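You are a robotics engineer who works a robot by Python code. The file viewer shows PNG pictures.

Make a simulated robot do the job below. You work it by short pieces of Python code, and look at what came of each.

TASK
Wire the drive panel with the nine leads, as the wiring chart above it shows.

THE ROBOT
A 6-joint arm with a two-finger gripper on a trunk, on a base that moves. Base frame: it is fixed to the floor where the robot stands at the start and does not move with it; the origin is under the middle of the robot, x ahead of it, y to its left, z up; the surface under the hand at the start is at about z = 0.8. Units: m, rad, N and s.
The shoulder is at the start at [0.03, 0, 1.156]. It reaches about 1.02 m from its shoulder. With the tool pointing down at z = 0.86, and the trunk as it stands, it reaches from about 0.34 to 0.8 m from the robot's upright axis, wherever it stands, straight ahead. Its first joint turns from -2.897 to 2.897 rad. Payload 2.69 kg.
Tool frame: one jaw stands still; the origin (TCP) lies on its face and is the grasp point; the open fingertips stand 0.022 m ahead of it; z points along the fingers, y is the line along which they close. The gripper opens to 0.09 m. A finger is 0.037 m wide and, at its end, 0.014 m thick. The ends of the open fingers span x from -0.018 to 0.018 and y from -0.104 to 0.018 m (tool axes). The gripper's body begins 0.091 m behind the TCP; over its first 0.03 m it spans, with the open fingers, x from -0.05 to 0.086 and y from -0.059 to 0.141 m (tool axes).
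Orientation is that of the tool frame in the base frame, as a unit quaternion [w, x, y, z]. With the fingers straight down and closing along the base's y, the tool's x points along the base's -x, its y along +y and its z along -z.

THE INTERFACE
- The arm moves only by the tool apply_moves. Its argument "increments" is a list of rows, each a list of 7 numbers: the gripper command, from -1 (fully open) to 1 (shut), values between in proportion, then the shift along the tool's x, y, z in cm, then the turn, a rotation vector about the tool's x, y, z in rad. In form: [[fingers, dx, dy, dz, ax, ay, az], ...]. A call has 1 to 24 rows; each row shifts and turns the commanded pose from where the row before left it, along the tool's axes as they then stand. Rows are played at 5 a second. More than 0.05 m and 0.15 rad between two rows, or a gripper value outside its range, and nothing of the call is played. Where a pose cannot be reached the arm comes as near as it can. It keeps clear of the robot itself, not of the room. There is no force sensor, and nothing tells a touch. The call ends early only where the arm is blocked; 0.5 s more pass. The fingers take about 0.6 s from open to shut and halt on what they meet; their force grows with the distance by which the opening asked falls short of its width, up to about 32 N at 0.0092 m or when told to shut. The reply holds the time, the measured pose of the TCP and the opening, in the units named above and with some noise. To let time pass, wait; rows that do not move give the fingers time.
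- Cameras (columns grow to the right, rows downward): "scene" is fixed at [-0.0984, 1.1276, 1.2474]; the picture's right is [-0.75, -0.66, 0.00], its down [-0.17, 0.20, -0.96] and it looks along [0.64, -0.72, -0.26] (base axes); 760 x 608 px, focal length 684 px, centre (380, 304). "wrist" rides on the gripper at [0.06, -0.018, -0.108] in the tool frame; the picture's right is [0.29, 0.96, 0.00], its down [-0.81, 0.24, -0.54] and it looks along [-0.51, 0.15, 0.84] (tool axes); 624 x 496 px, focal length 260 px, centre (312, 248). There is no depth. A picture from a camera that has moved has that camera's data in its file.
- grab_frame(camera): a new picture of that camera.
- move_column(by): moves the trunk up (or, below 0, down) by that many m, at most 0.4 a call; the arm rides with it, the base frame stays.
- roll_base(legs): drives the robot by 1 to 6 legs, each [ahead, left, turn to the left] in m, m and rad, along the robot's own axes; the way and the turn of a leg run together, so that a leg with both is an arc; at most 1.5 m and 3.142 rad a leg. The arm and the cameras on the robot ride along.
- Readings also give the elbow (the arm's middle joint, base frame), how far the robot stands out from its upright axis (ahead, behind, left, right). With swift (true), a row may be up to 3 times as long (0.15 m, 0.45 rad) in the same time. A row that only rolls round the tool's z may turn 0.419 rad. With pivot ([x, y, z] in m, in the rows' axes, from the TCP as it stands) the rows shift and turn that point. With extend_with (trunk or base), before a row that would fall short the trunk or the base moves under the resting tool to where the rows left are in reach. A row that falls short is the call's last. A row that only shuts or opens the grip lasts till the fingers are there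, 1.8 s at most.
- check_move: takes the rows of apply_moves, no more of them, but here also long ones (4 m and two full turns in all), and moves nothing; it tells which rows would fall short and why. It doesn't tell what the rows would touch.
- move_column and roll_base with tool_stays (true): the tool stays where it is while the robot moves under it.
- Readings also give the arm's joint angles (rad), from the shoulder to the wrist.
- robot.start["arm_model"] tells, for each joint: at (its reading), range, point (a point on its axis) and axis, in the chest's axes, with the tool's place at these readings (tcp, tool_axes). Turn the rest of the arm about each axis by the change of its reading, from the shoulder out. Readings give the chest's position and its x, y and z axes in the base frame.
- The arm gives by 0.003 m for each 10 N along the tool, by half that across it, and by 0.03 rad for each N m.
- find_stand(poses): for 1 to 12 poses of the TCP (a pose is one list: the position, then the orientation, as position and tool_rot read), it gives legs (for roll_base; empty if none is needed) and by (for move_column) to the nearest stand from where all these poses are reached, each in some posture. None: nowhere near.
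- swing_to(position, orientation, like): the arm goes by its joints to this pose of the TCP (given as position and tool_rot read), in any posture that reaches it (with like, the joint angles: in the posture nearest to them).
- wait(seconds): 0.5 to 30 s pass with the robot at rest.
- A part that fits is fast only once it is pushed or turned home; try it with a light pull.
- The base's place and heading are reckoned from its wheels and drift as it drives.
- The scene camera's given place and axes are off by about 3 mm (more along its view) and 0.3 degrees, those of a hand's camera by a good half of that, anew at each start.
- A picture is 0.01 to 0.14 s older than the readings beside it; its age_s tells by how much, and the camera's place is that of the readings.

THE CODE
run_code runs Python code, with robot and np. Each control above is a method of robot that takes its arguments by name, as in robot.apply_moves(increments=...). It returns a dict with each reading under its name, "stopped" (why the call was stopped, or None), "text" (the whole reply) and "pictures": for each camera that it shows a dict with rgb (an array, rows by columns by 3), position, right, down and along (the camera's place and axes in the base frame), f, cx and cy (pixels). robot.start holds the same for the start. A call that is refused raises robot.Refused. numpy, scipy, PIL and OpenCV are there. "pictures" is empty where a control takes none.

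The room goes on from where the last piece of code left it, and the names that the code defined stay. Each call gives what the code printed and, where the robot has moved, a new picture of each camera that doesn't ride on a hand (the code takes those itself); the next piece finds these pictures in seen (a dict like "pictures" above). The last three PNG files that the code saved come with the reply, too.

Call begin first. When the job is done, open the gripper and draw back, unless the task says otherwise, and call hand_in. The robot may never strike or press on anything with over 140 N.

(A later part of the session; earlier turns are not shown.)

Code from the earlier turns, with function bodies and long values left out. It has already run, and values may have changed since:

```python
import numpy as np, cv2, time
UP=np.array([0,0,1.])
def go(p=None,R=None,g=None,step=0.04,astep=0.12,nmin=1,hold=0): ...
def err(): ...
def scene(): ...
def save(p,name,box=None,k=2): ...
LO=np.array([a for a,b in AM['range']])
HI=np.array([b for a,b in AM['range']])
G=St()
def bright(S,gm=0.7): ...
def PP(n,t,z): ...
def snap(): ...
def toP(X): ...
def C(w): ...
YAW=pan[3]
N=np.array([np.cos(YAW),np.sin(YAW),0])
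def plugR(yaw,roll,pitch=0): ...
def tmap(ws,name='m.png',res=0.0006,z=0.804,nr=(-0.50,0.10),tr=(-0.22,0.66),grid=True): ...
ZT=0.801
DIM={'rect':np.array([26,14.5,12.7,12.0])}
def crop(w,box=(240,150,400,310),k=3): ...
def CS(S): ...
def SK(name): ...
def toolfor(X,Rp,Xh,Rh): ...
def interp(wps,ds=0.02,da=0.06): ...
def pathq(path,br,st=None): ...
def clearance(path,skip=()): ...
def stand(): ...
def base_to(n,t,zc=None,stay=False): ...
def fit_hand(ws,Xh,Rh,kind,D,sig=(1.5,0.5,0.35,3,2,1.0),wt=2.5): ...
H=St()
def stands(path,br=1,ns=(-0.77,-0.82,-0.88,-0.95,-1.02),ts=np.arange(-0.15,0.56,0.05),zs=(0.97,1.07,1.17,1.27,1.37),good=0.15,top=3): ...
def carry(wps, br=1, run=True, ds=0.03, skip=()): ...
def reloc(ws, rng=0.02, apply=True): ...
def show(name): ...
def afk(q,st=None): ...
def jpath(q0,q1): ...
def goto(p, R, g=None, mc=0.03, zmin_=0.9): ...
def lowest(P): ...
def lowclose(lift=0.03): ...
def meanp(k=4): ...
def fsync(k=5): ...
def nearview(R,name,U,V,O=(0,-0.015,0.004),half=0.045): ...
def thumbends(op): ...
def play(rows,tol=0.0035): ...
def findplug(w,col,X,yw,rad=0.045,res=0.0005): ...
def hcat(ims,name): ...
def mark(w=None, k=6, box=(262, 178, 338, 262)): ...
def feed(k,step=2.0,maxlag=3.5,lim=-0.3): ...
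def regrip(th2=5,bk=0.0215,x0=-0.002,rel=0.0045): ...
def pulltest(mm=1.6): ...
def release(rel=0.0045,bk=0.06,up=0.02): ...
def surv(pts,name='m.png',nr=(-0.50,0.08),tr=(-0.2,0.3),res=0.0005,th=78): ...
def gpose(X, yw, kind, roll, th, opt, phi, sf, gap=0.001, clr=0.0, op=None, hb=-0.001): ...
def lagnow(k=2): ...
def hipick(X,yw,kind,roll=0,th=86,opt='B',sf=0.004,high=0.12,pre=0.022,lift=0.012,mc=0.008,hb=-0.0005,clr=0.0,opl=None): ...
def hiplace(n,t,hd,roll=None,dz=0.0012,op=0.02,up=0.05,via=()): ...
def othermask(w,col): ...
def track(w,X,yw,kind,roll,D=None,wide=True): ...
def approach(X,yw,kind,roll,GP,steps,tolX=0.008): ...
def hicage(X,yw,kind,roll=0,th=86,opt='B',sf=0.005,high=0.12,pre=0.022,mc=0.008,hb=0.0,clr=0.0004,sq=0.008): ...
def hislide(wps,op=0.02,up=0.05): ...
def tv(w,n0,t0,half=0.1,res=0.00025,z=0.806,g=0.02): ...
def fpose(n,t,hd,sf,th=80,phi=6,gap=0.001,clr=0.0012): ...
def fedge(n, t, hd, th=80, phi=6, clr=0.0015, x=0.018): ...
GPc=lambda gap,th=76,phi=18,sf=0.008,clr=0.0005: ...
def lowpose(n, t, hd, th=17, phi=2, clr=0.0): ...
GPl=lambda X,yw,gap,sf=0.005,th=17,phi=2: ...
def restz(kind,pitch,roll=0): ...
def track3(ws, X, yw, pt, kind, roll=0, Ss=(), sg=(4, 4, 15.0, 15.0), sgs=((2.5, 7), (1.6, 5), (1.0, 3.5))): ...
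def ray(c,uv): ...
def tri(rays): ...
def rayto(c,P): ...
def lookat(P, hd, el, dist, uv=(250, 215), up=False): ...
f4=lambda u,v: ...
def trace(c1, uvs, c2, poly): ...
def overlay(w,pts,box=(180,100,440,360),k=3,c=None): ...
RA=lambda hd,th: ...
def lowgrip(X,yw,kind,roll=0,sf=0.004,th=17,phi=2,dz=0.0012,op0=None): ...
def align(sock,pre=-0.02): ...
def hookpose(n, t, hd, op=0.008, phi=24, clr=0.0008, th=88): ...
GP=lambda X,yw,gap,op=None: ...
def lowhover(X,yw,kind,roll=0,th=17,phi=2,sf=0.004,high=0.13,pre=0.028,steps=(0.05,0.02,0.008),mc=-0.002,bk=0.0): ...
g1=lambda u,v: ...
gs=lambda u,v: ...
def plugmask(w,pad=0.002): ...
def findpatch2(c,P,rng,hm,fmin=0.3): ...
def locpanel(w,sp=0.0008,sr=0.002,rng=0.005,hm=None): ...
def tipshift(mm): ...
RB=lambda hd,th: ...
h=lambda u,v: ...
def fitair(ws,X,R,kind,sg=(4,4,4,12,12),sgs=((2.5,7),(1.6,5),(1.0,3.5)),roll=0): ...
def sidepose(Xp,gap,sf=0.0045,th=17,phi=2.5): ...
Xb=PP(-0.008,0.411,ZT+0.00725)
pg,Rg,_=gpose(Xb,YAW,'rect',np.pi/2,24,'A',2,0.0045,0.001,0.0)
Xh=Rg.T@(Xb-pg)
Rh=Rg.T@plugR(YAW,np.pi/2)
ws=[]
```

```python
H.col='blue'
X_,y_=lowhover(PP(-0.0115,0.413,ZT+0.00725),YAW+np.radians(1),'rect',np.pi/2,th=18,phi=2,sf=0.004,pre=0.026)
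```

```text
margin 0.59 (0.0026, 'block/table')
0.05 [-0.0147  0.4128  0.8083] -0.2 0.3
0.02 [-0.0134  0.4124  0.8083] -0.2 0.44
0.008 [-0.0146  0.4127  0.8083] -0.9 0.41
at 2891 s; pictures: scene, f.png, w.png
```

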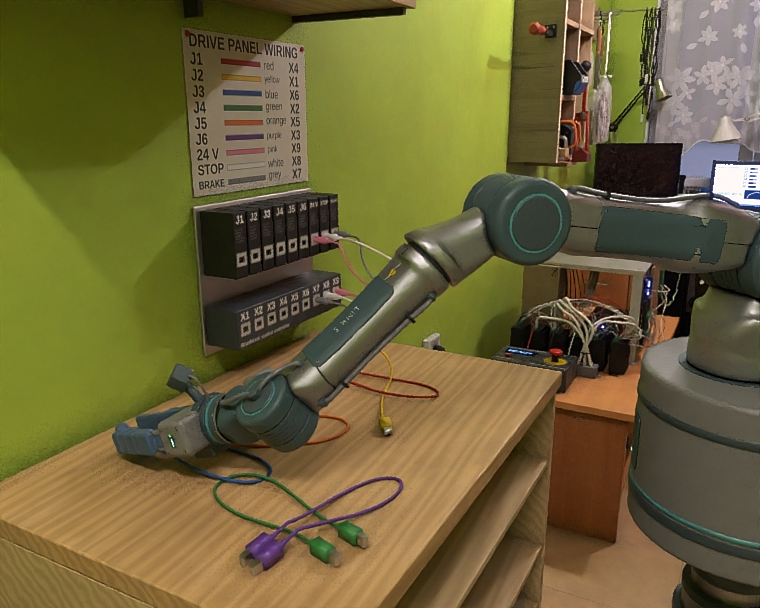

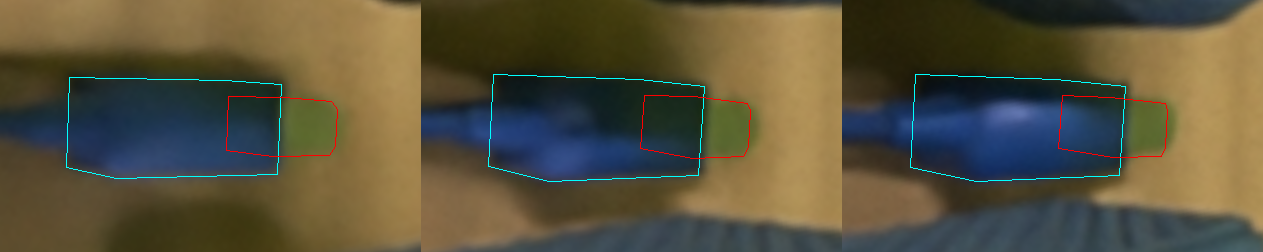

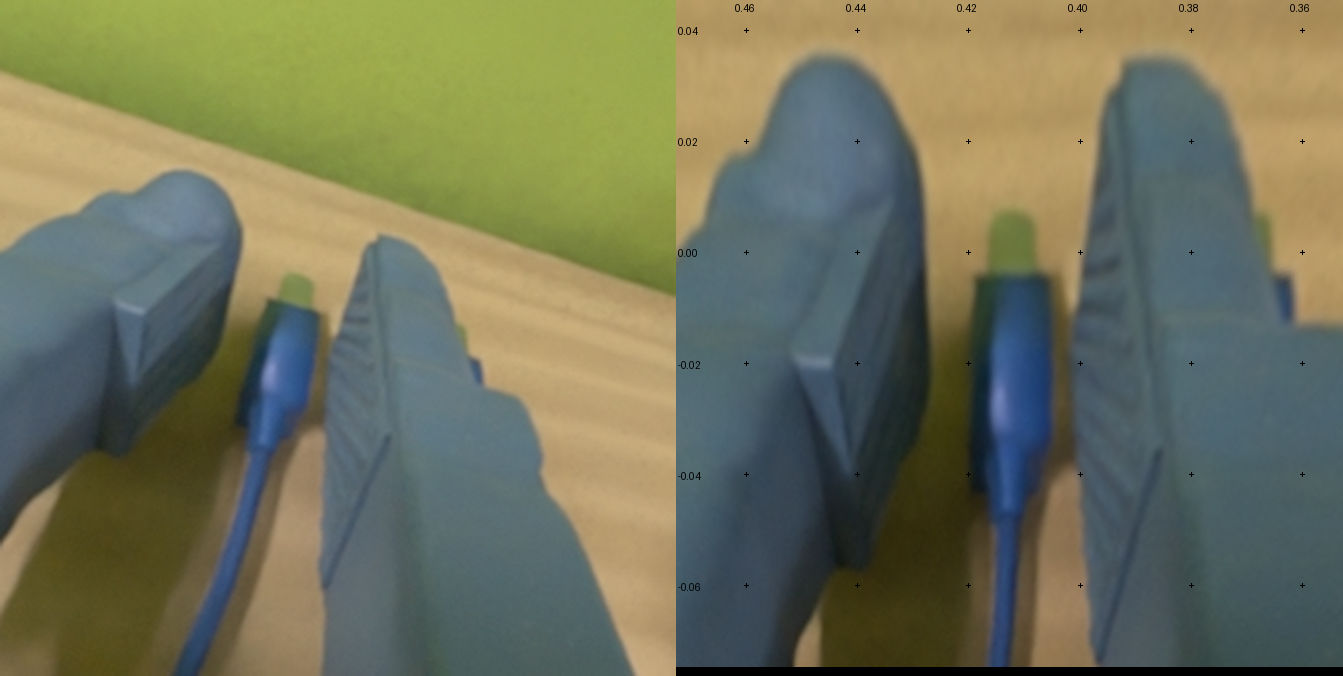

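```python
def lift_fit(kind='rect',up=0.02):
    go(G.cp+UP*up,step=0.006,hold=1); w1=snap(); D=DIM[kind]
    Xh,Rh,x,ims=fit_hand([H.wg,w1],H.X0,H.R0,kind,D,sig=(1.5,0.5,0.7,3,2,1.2)); print('open',G.open,'fit',x.round(2),(Xh*1000).round(1)); H.X,H.R=Xh,Rh; H.w1=w1
    hcat(ims,'f.png'); hcat([crop(bright(w_),(240,160,360,290),5) for w_ in (H.w0,H.wg,w1)],'w.png')
lowgrip(X_,y_,'rect',np.pi/2,sf=0.0045,th=20.5,dz=0.0015)
lift_fit()
```

```text
lag [-0.9  1.1  0.1] at [ 0.5 -0.2 -0.8]
[0.0132, 0.0123, 0.012]
open 0.012 fit [ 0.38  0.43  2.03  1.71 -0.45 -0.19] [-6.  -5.7 26.5]
at 2899 s; pictures: scene, f.png, w.png
```

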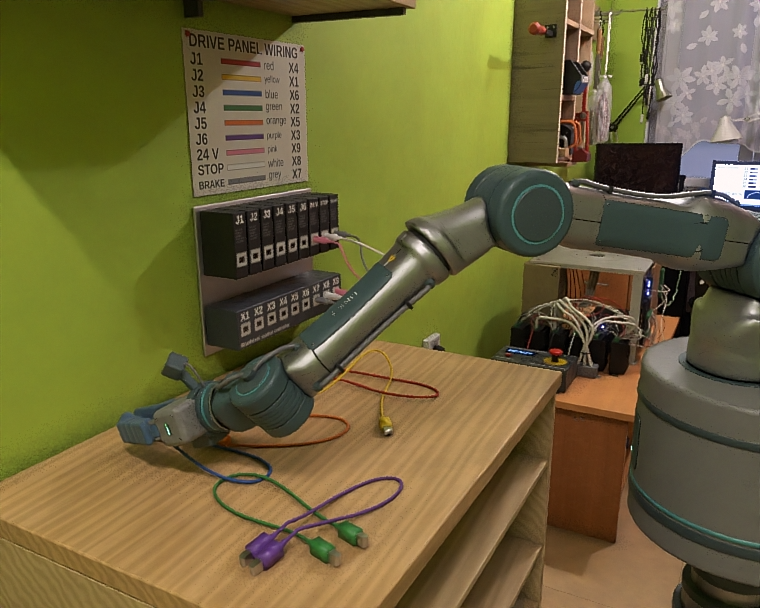

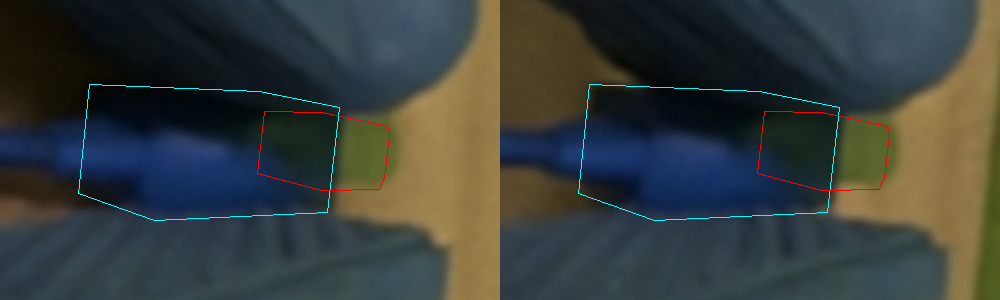

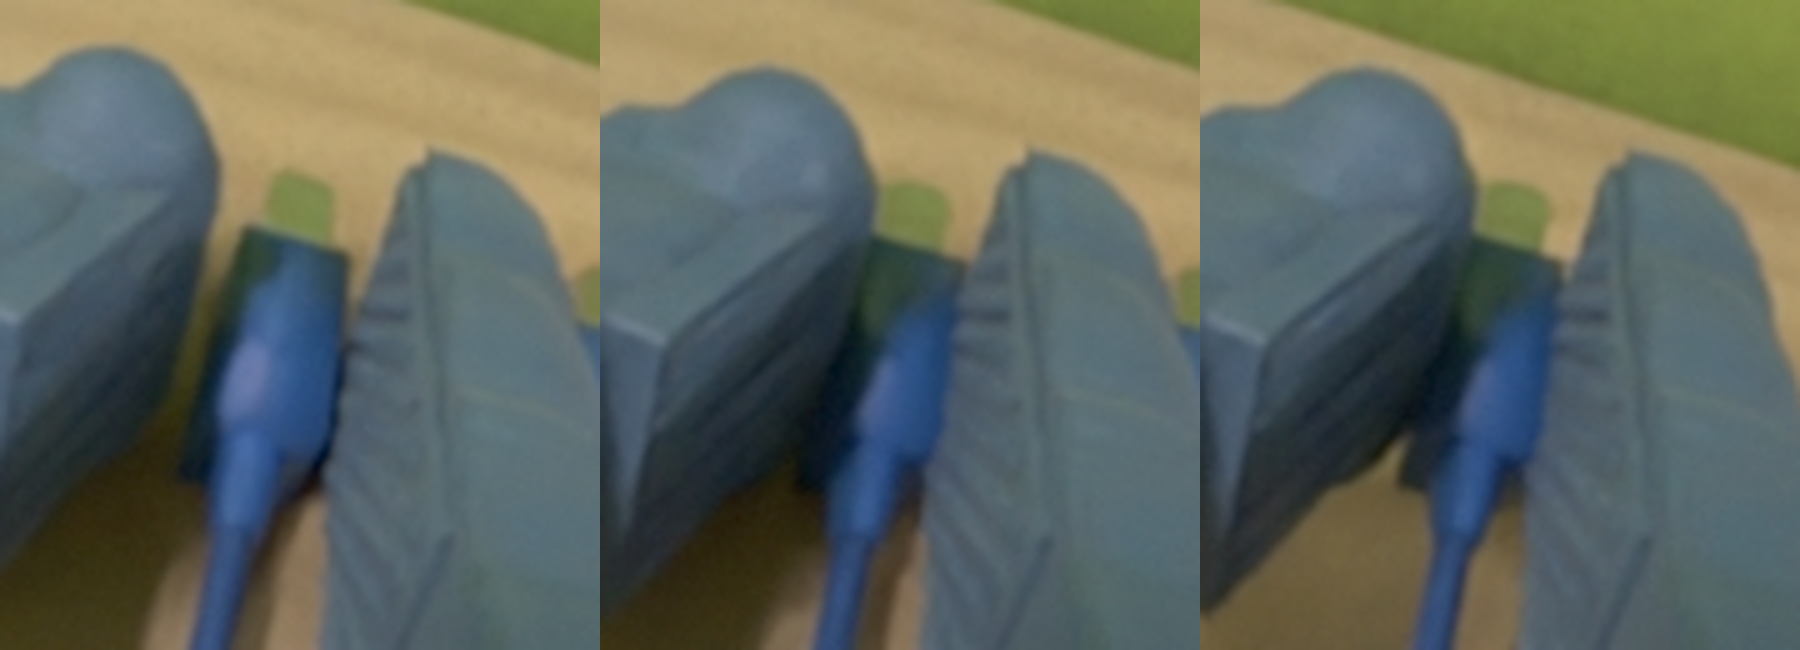

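```python
SKP=('finger','thumb')
carry([(-0.03,0.415,0.92,0,90,0),(-0.10,0.43,1.02,0,90,0)],skip=SKP+('block',),ds=0.012); S1=scene()
carry([(-0.14,0.44,1.10,0,90,0)],skip=SKP,ds=0.012); S2=scene()
hcat([crop(S_,(80,200,440,600),2.2) for S_ in (S1,S2)],'s.png'); print(G.open)
```

```text
margin 0.59 (0.0415, 'body/table')
margin 0.78 (0.2134, 'block/shelf')
0.012
at 2906 s; pictures: scene, s.png
```

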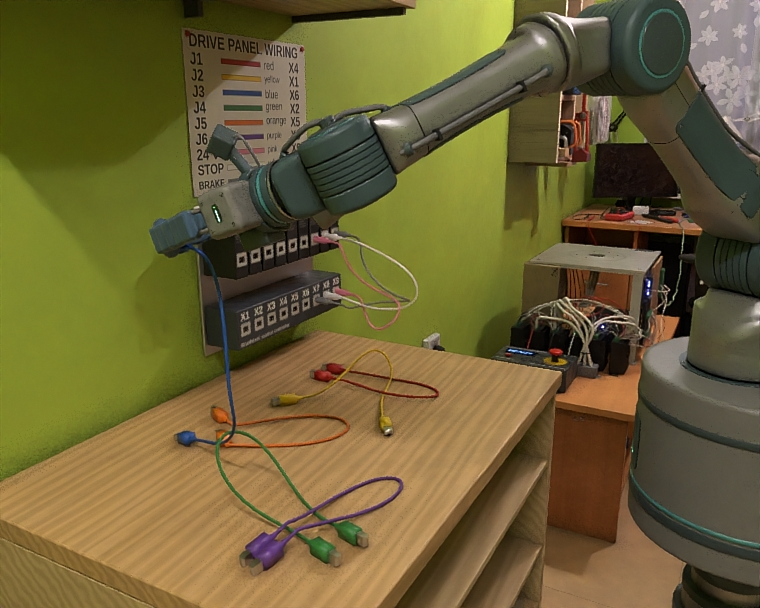

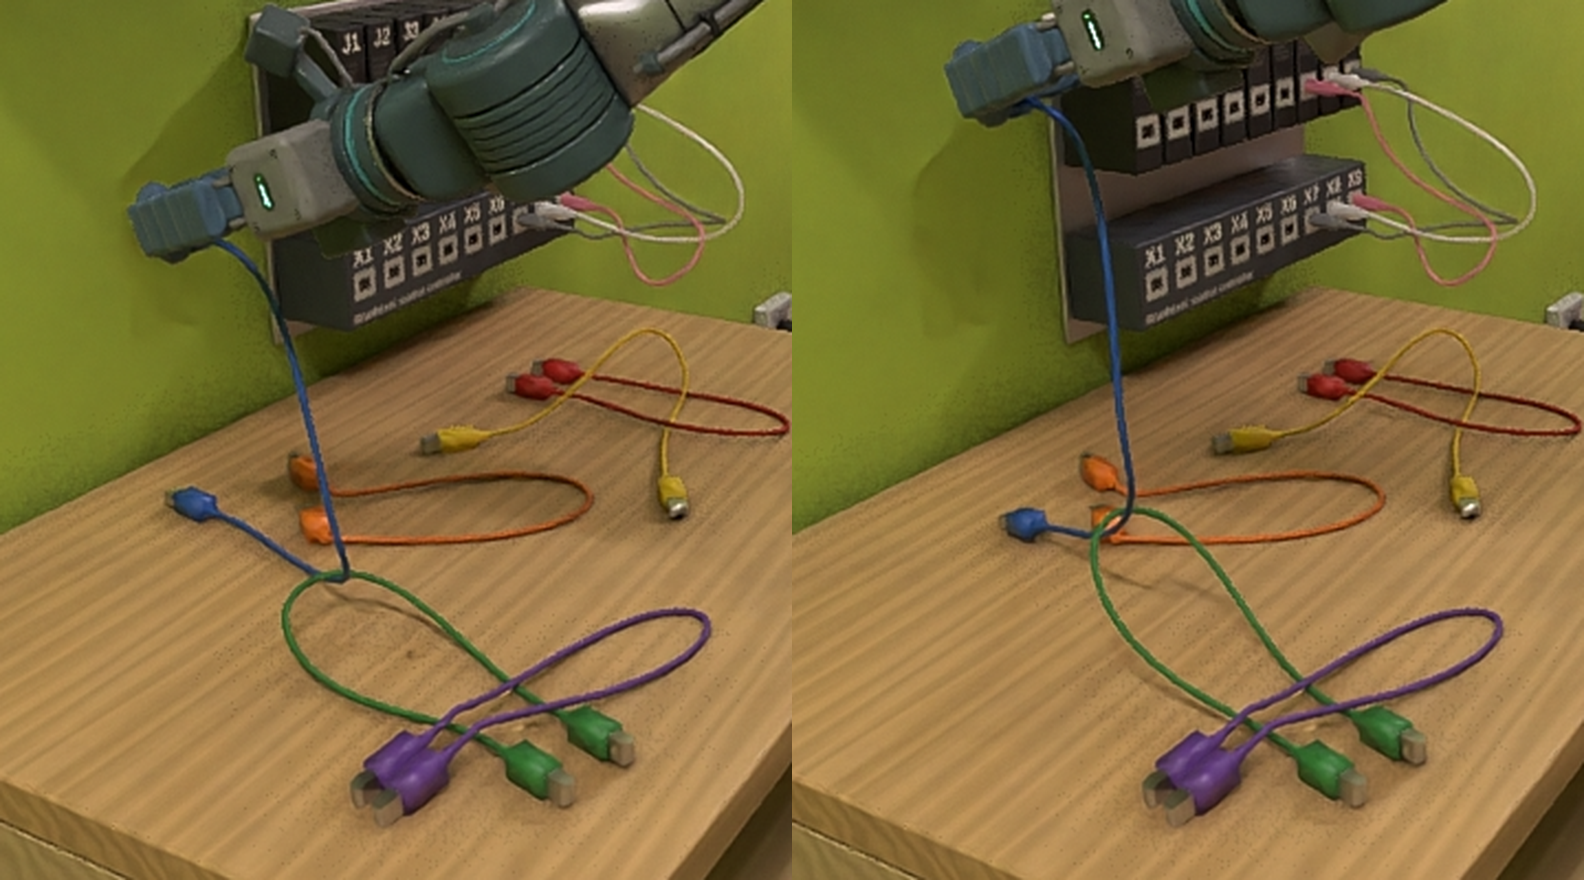

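```python
carry([(-0.20,0.44,1.13,0,90,0)],skip=SKP,ds=0.01); S1=scene()
carry([(-0.24,0.44,1.16,0,90,0)],skip=SKP,ds=0.01); S2=scene()
hcat([crop(S_,(80,200,440,600),2.2) for S_ in (S1,S2)],'s.png'); print(G.open)
```

```text
margin 0.84 (0.2118, 'cam/shelf')
margin 0.91 (0.2137, 'cam/shelf')
0.012
at 2911 s; pictures: scene, s.png
```

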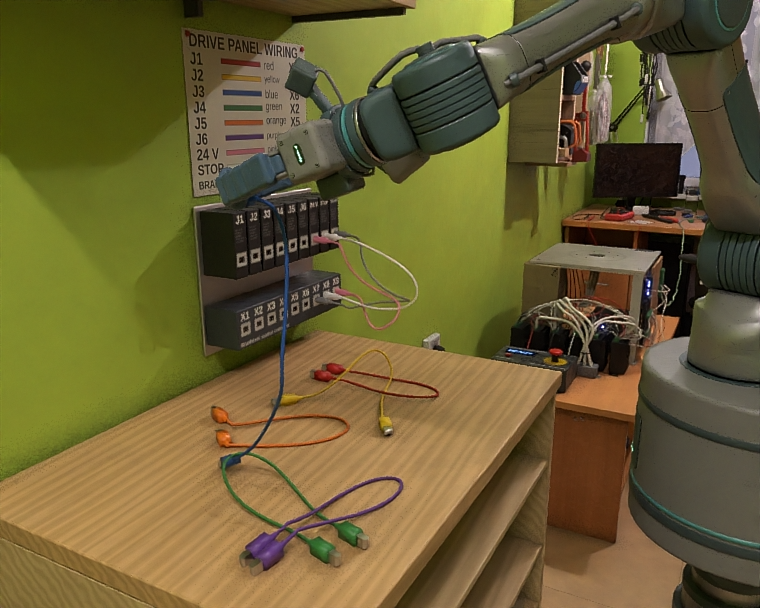

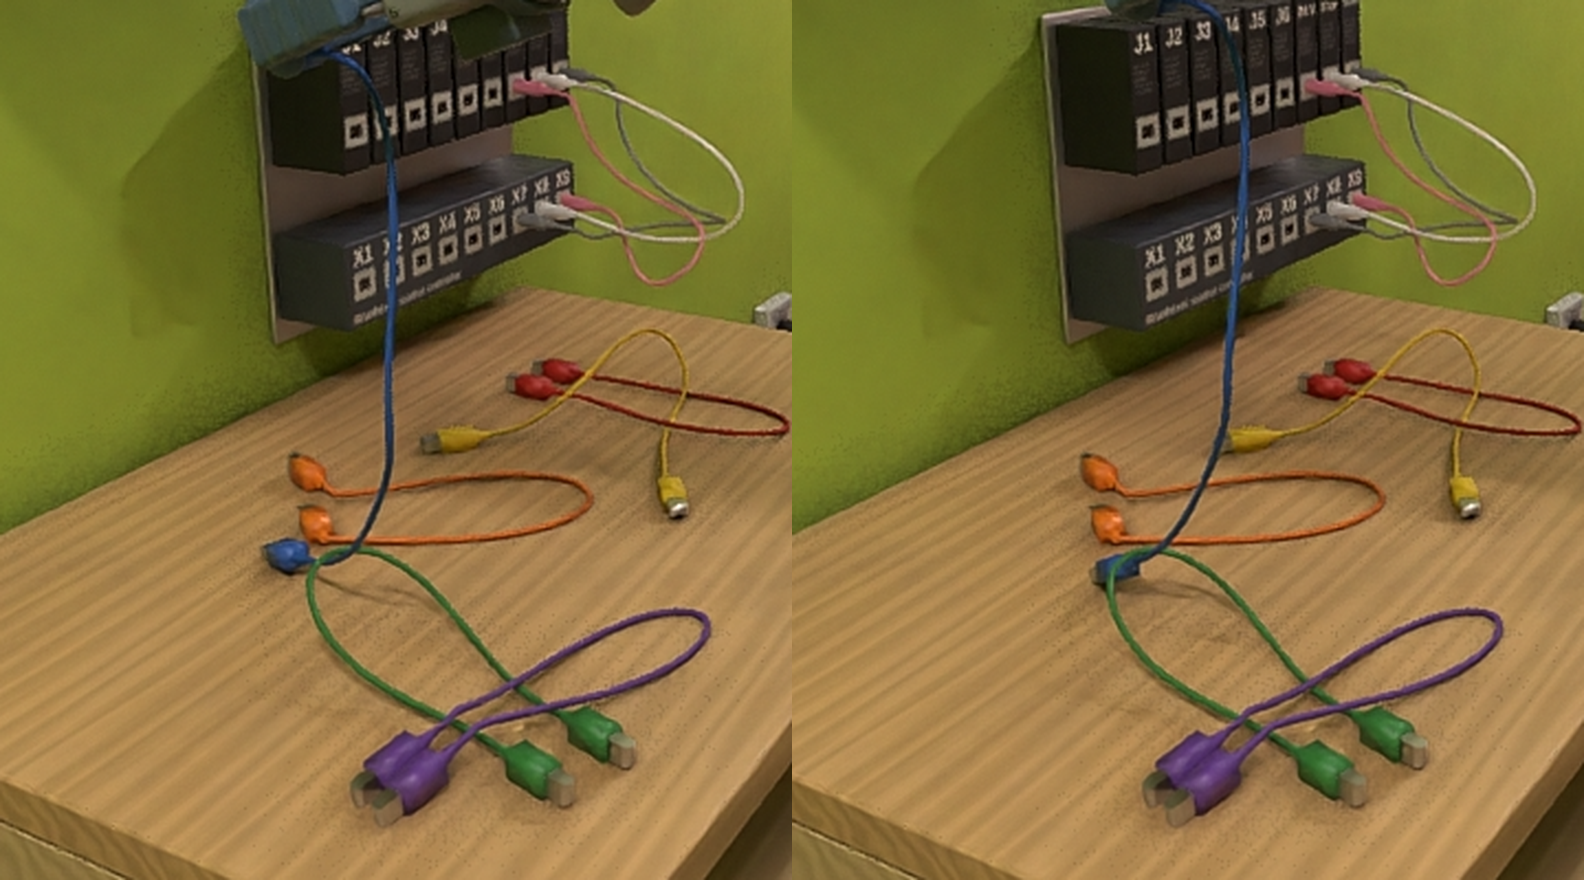

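```python
carry([(-0.275,0.44,1.185,0,90,0)],skip=SKP,ds=0.008); S1=scene()
carry([(-0.27,0.44,1.225,0,90,0)],skip=SKP,ds=0.008); S2=scene()
hcat([crop(S_,(80,200,440,600),2.2) for S_ in (S1,S2)],'s.png'); print(G.open)
```

```text
margin 0.89 (0.2153, 'block/shelf')
margin 0.87 (0.1992, 'block/shelf')
0.012
at 2915 s; pictures: scene, s.png
```

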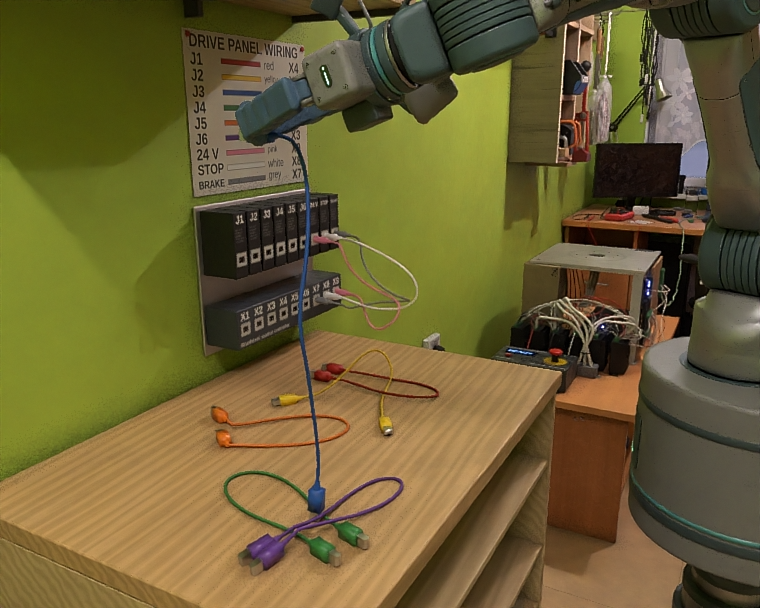

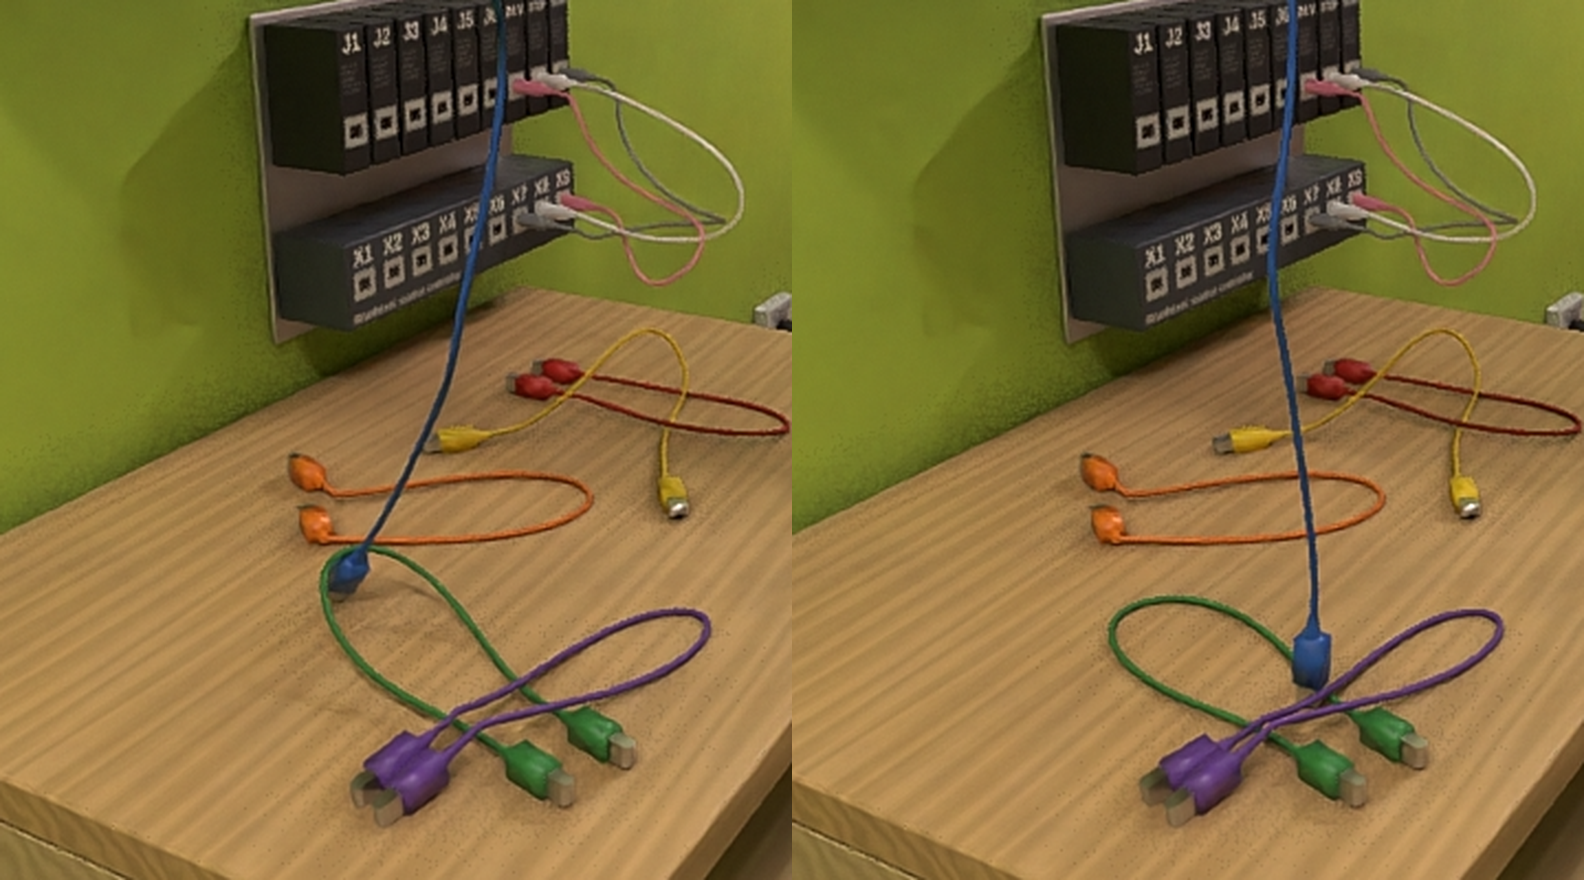

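```python
carry([(-0.27,0.44,1.31,0,90,0)],skip=SKP,ds=0.008)
def cpath(wps,start=None,ds=0.03):
    mk=lambda w_:(PP(*w_[:3]),plugR(YAW+np.radians(w_[3]),np.radians(w_[4] if len(w_)>4 else 0),np.radians(w_[5] if len(w_)>5 else 0)))
    cur=(G.cp+G.cR@H.X,G.cR@H.R) if start is None else mk(start)
    return [toolfor(X_,R_,H.X,H.R) for X_,R_ in interp([cur]+[mk(w_) for w_ in wps],ds,0.09)]
P1=cpath([(-0.27,0.15,1.31,0,90,0)]); P2=cpath([(-0.25,-0.04,1.30,0,0,0),(-0.16,-0.05,1.26,0,0,0),(-0.16,-0.05,1.215,0,0,0),(-0.30,-0.05,1.1,0,0,0),(-0.28,-0.02,0.98,0,0,0),(-0.12,-0.03,0.90,0,0,0),(-0.0,-0.036,0.894,0,0,0)],start=(-0.27,0.15,1.31,0,90,0))
print(pathq(P1,1)[0],clearance(P2,SKP))
for st in [(-0.775,t_,z_) for t_ in (-0.12,-0.2,-0.28,-0.35) for z_ in (0.95,1.05,1.15)]+[(-0.86,t_,z_) for t_ in (-0.2,-0.28,-0.35) for z_ in (0.95,1.05,1.15)]: print(st,round(pathq(P1,1,st)[0],2),round(pathq(P2,1,st)[0],2))
```

```text
margin 0.80 (0.1762, 'block/shelf')
0.6211022504888184 (0.0261, 'wrist/table')
(-0.775, -0.12, 0.95) 0.31 -0.01
(-0.775, -0.12, 1.05) 0.62 -0.09
(-0.775, -0.12, 1.15) 0.41 -0.08
(-0.775, -0.2, 0.95) -9 0.11
(-0.775, -0.2, 1.05) 0.19 0.07
(-0.775, -0.2, 1.15) 0.57 0.07
(-0.775, -0.28, 0.95) -9 0.08
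(-0.775, -0.28, 1.05) -9 0.26
(-0.775, -0.28, 1.15) -9 0.26
(-0.775, -0.35, 0.95) -9 0.04
(-0.775, -0.35, 1.05) -9 0.3
(-0.775, -0.35, 1.15) -9 0.44
(-0.86, -0.2, 0.95) -9 0.12
(-0.86, -0.2, 1.05) -9 0.24
(-0.86, -0.2, 1.15) 0.31 0.24
(-0.86, -0.28, 0.95) -9 0.07
(-0.86, -0.28, 1.05) -9 0.34
(-0.86, -0.28, 1.15) -9 0.41
(-0.86, -0.35, 0.95) -9 0.01
(-0.86, -0.35, 1.05) -9 0.27
(-0.86, -0.35, 1.15) -9 0.29
at 2918 s; pictures: scene
```

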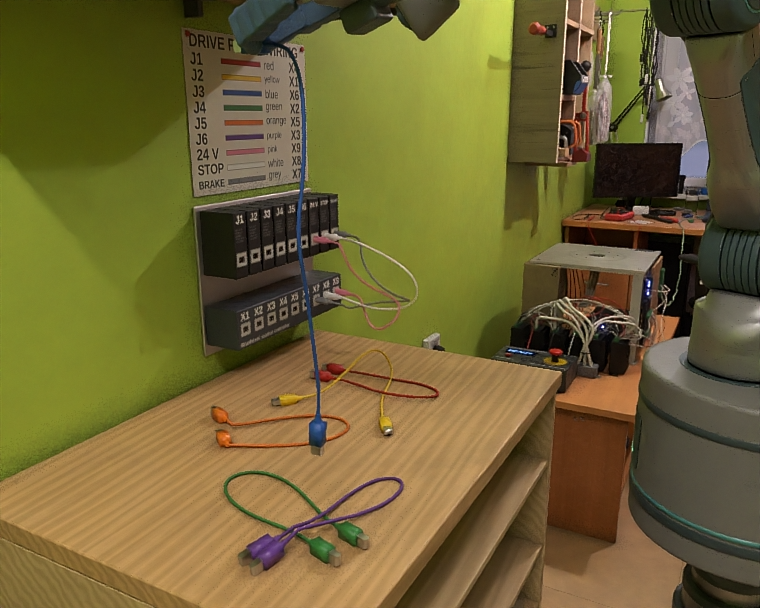

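```python
carry([(-0.27,0.15,1.31,0,90,0)],skip=SKP,ds=0.012)
base_to(-0.80,-0.30,1.12,True); print(stand(),err())
carry([(-0.25,-0.04,1.31,0,0,0)],skip=SKP,ds=0.01); robot.wait(seconds=2.0); w=snap(); save(bright(w,0.85),'w.png')
```

```text
margin 0.62 (0.1654, 'cam/shelf')
[-0.8019 -0.2989  1.1215] meas-cmd mm [-1.1  0.9 -0.9] mrad [-1.2 -1.6 -0.5]
margin 0.50 (0.1531, 'cam/shelf')
at 2939 s; pictures: scene, w.png
```

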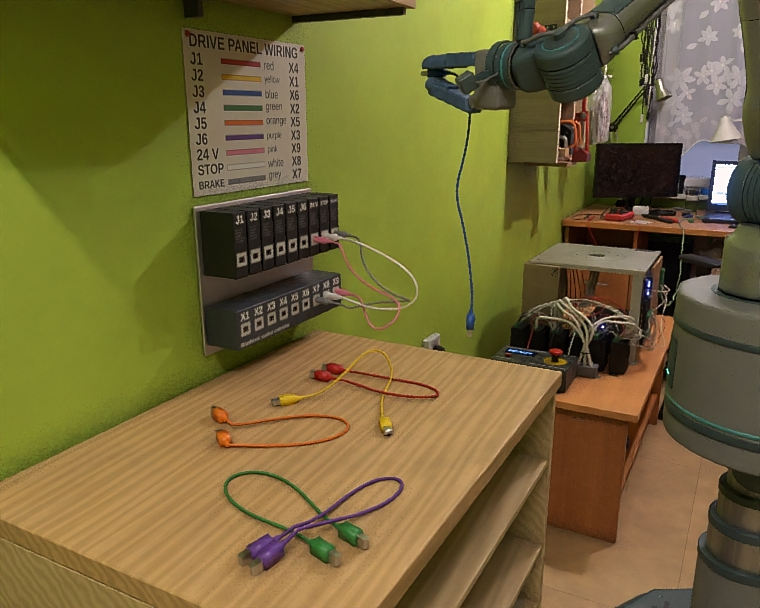

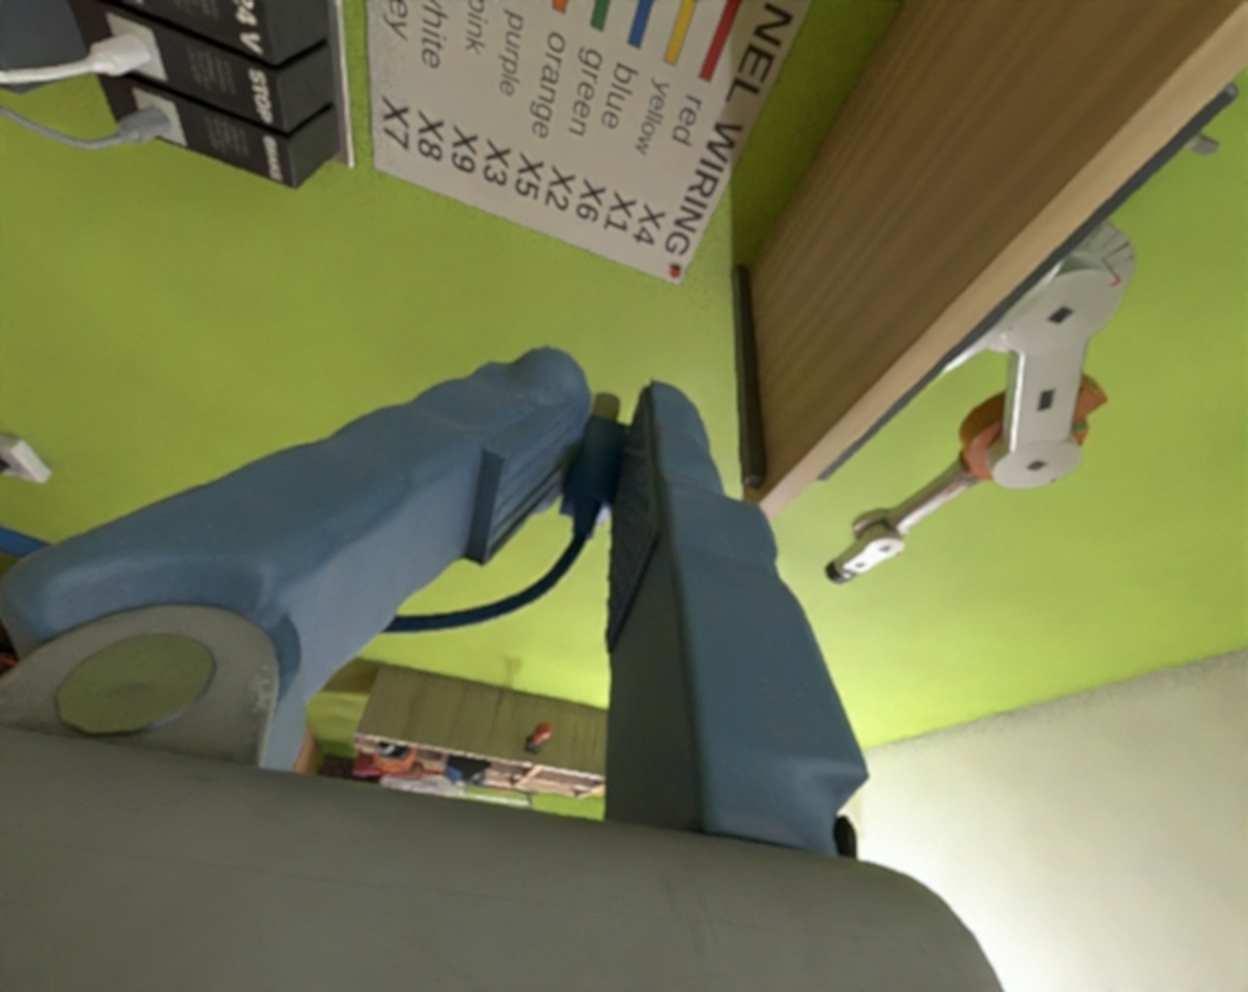

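```python
S=scene(); c=CS(S); d=ray(c,np.array([470.,335.])) if False else None
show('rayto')
carry([(-0.23,-0.045,1.27,0,0,0),(-0.15,-0.05,1.25,0,0,0)],skip=SKP,ds=0.008); robot.wait(seconds=2.0); S1=scene()
carry([(-0.15,-0.05,1.215,0,0,0)],skip=SKP,ds=0.006); S2=scene()
hcat([crop(S_,(300,200,560,440),3) for S_ in (S1,S2)],'s.png'); print(G.open)
```

```text
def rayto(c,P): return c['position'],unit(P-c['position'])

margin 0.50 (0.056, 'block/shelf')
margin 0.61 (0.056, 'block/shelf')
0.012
at 2948 s; pictures: scene, s.png
```

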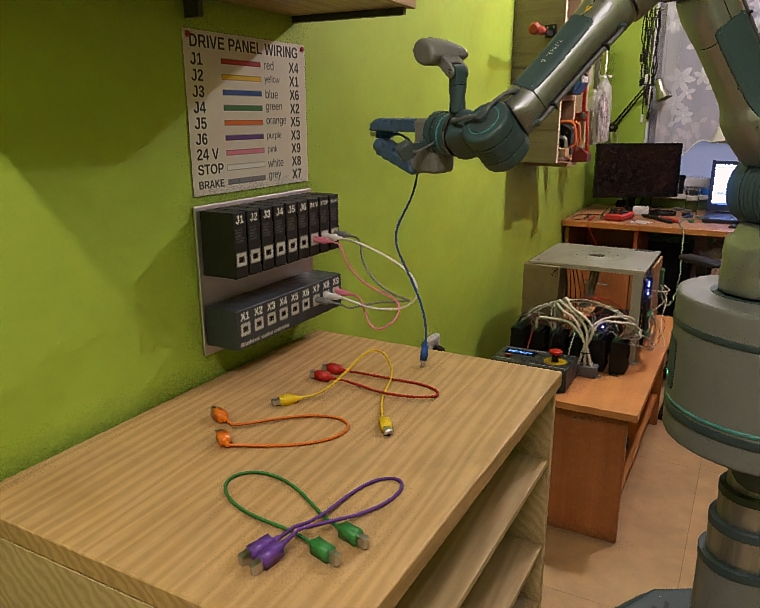

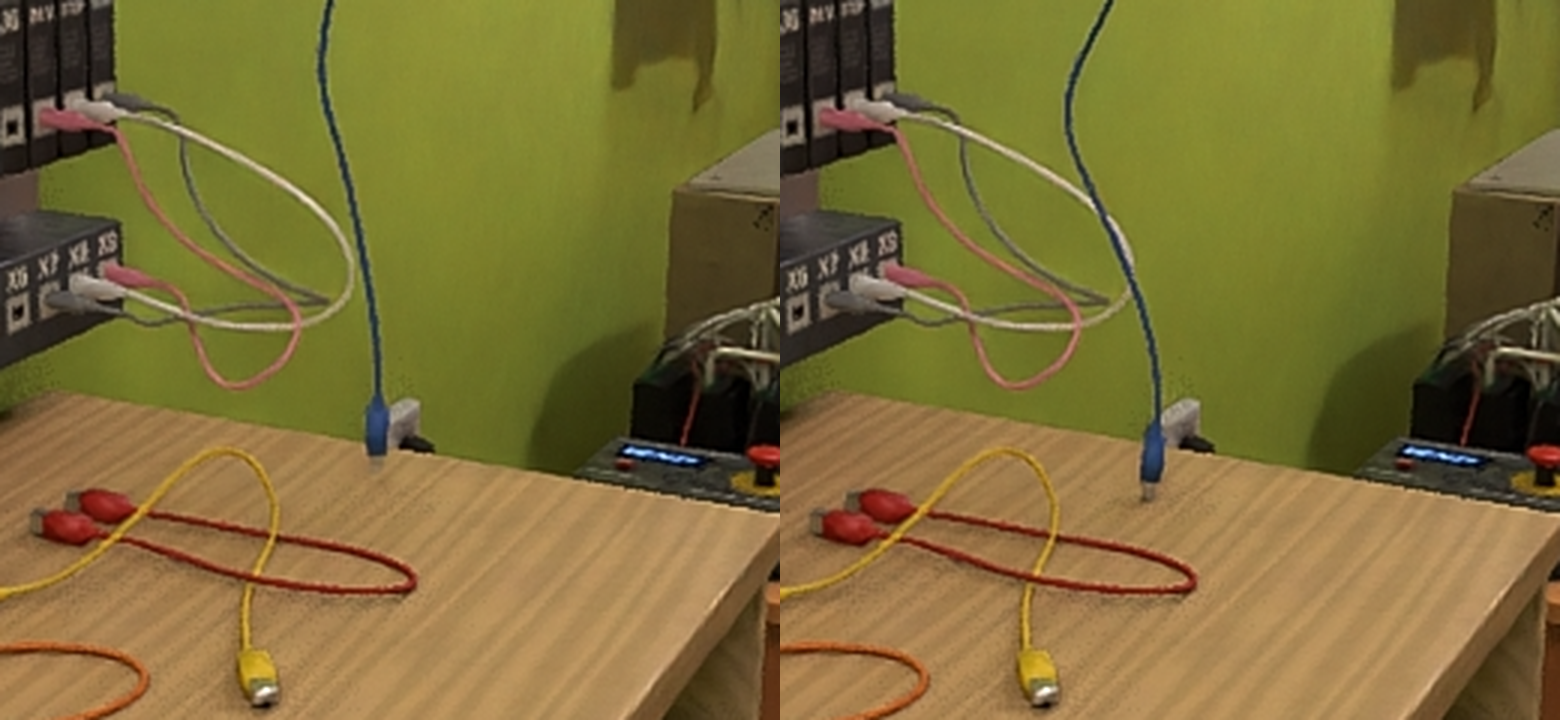

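```python
def onT(S,u,v,h=0.003):
    c=CS(S) if 'open' not in S or S['rgb'].shape[1]>700 else C(S); d=c['along']+c['right']*(u-c['cx'])/c['f']+c['down']*(v-c['cy'])/c['f']; s=(ZT+h-c['position'][2])/d[2]; return toP(c['position']+s*d)
print(onT(S2,422,366))
carry([(-0.22,-0.05,1.205,0,0,0),(-0.28,-0.045,1.17,0,0,0)],skip=SKP,ds=0.008); S1=scene()
carry([(-0.32,-0.04,1.11,0,0,0)],skip=SKP,ds=0.008); S2=scene()
hcat([crop(S_,(320,150,580,440),3) for S_ in (S1,S2)],'s.png'); print(G.open)
```

```text
[-0.2384 -0.0554  0.804 ]
margin 0.39 (0.0638, 'block/shelf')
margin 0.33 (0.2008, 'block/shelf')
0.012
at 2955 s; pictures: scene, s.png
```

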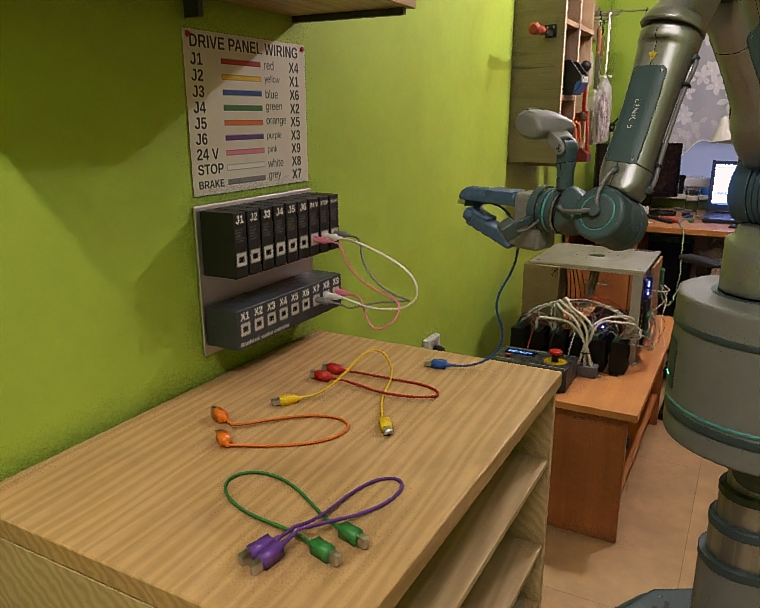

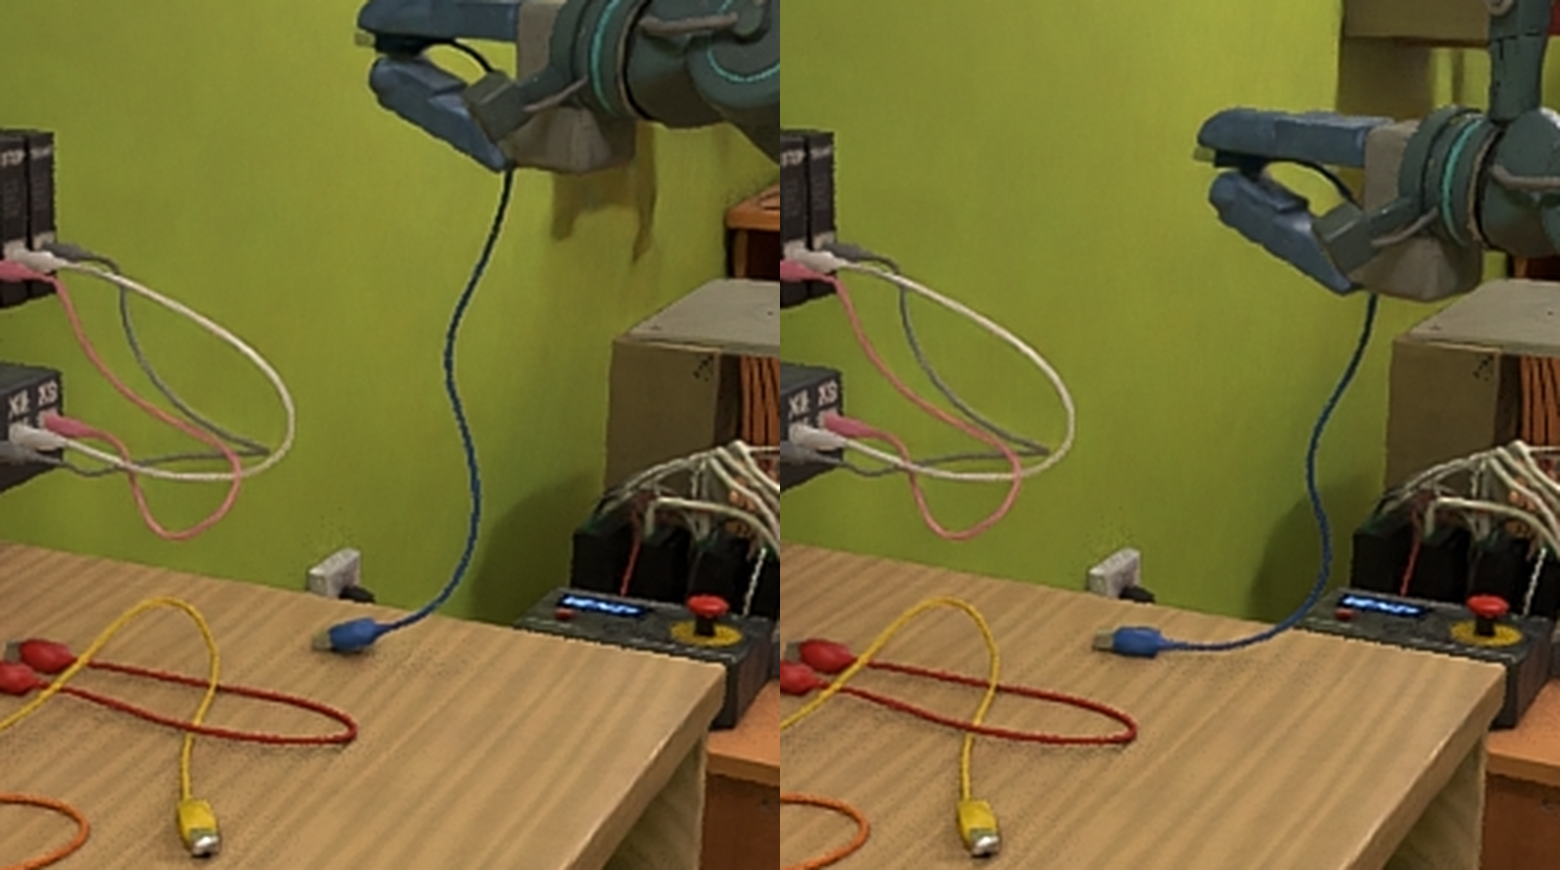

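```python
carry([(-0.24,-0.035,1.03,0,0,0),(-0.14,-0.03,0.98,0,0,0)],skip=SKP,ds=0.012); S1=scene(); w1=snap()
carry([(-0.09,-0.03,0.945,0,0,0)],skip=SKP,ds=0.012); S2=scene(); w2=snap()
reloc([w1,w2],rng=0.02)
hcat([crop(S_,(280,200,540,440),3) for S_ in (S1,S2)],'s.png'); hcat([crop(bright(w_,0.85),(0,0,624,496),1.4) for w_ in (w1,w2)],'w.png')
```

```text
margin 0.33 (0.1121, 'wrist/table')
margin 0.57 (0.0771, 'wrist/table')
drift mm [ 0.7 -2. ] mrad 0.5 [16, 14] [-0.7 -0.4  0.2  0.3 -0.7 -1.1  0.7  0.4  0.3  0.8 -0.1  1. ]
at 2962 s; pictures: scene, s.png, w.png
```

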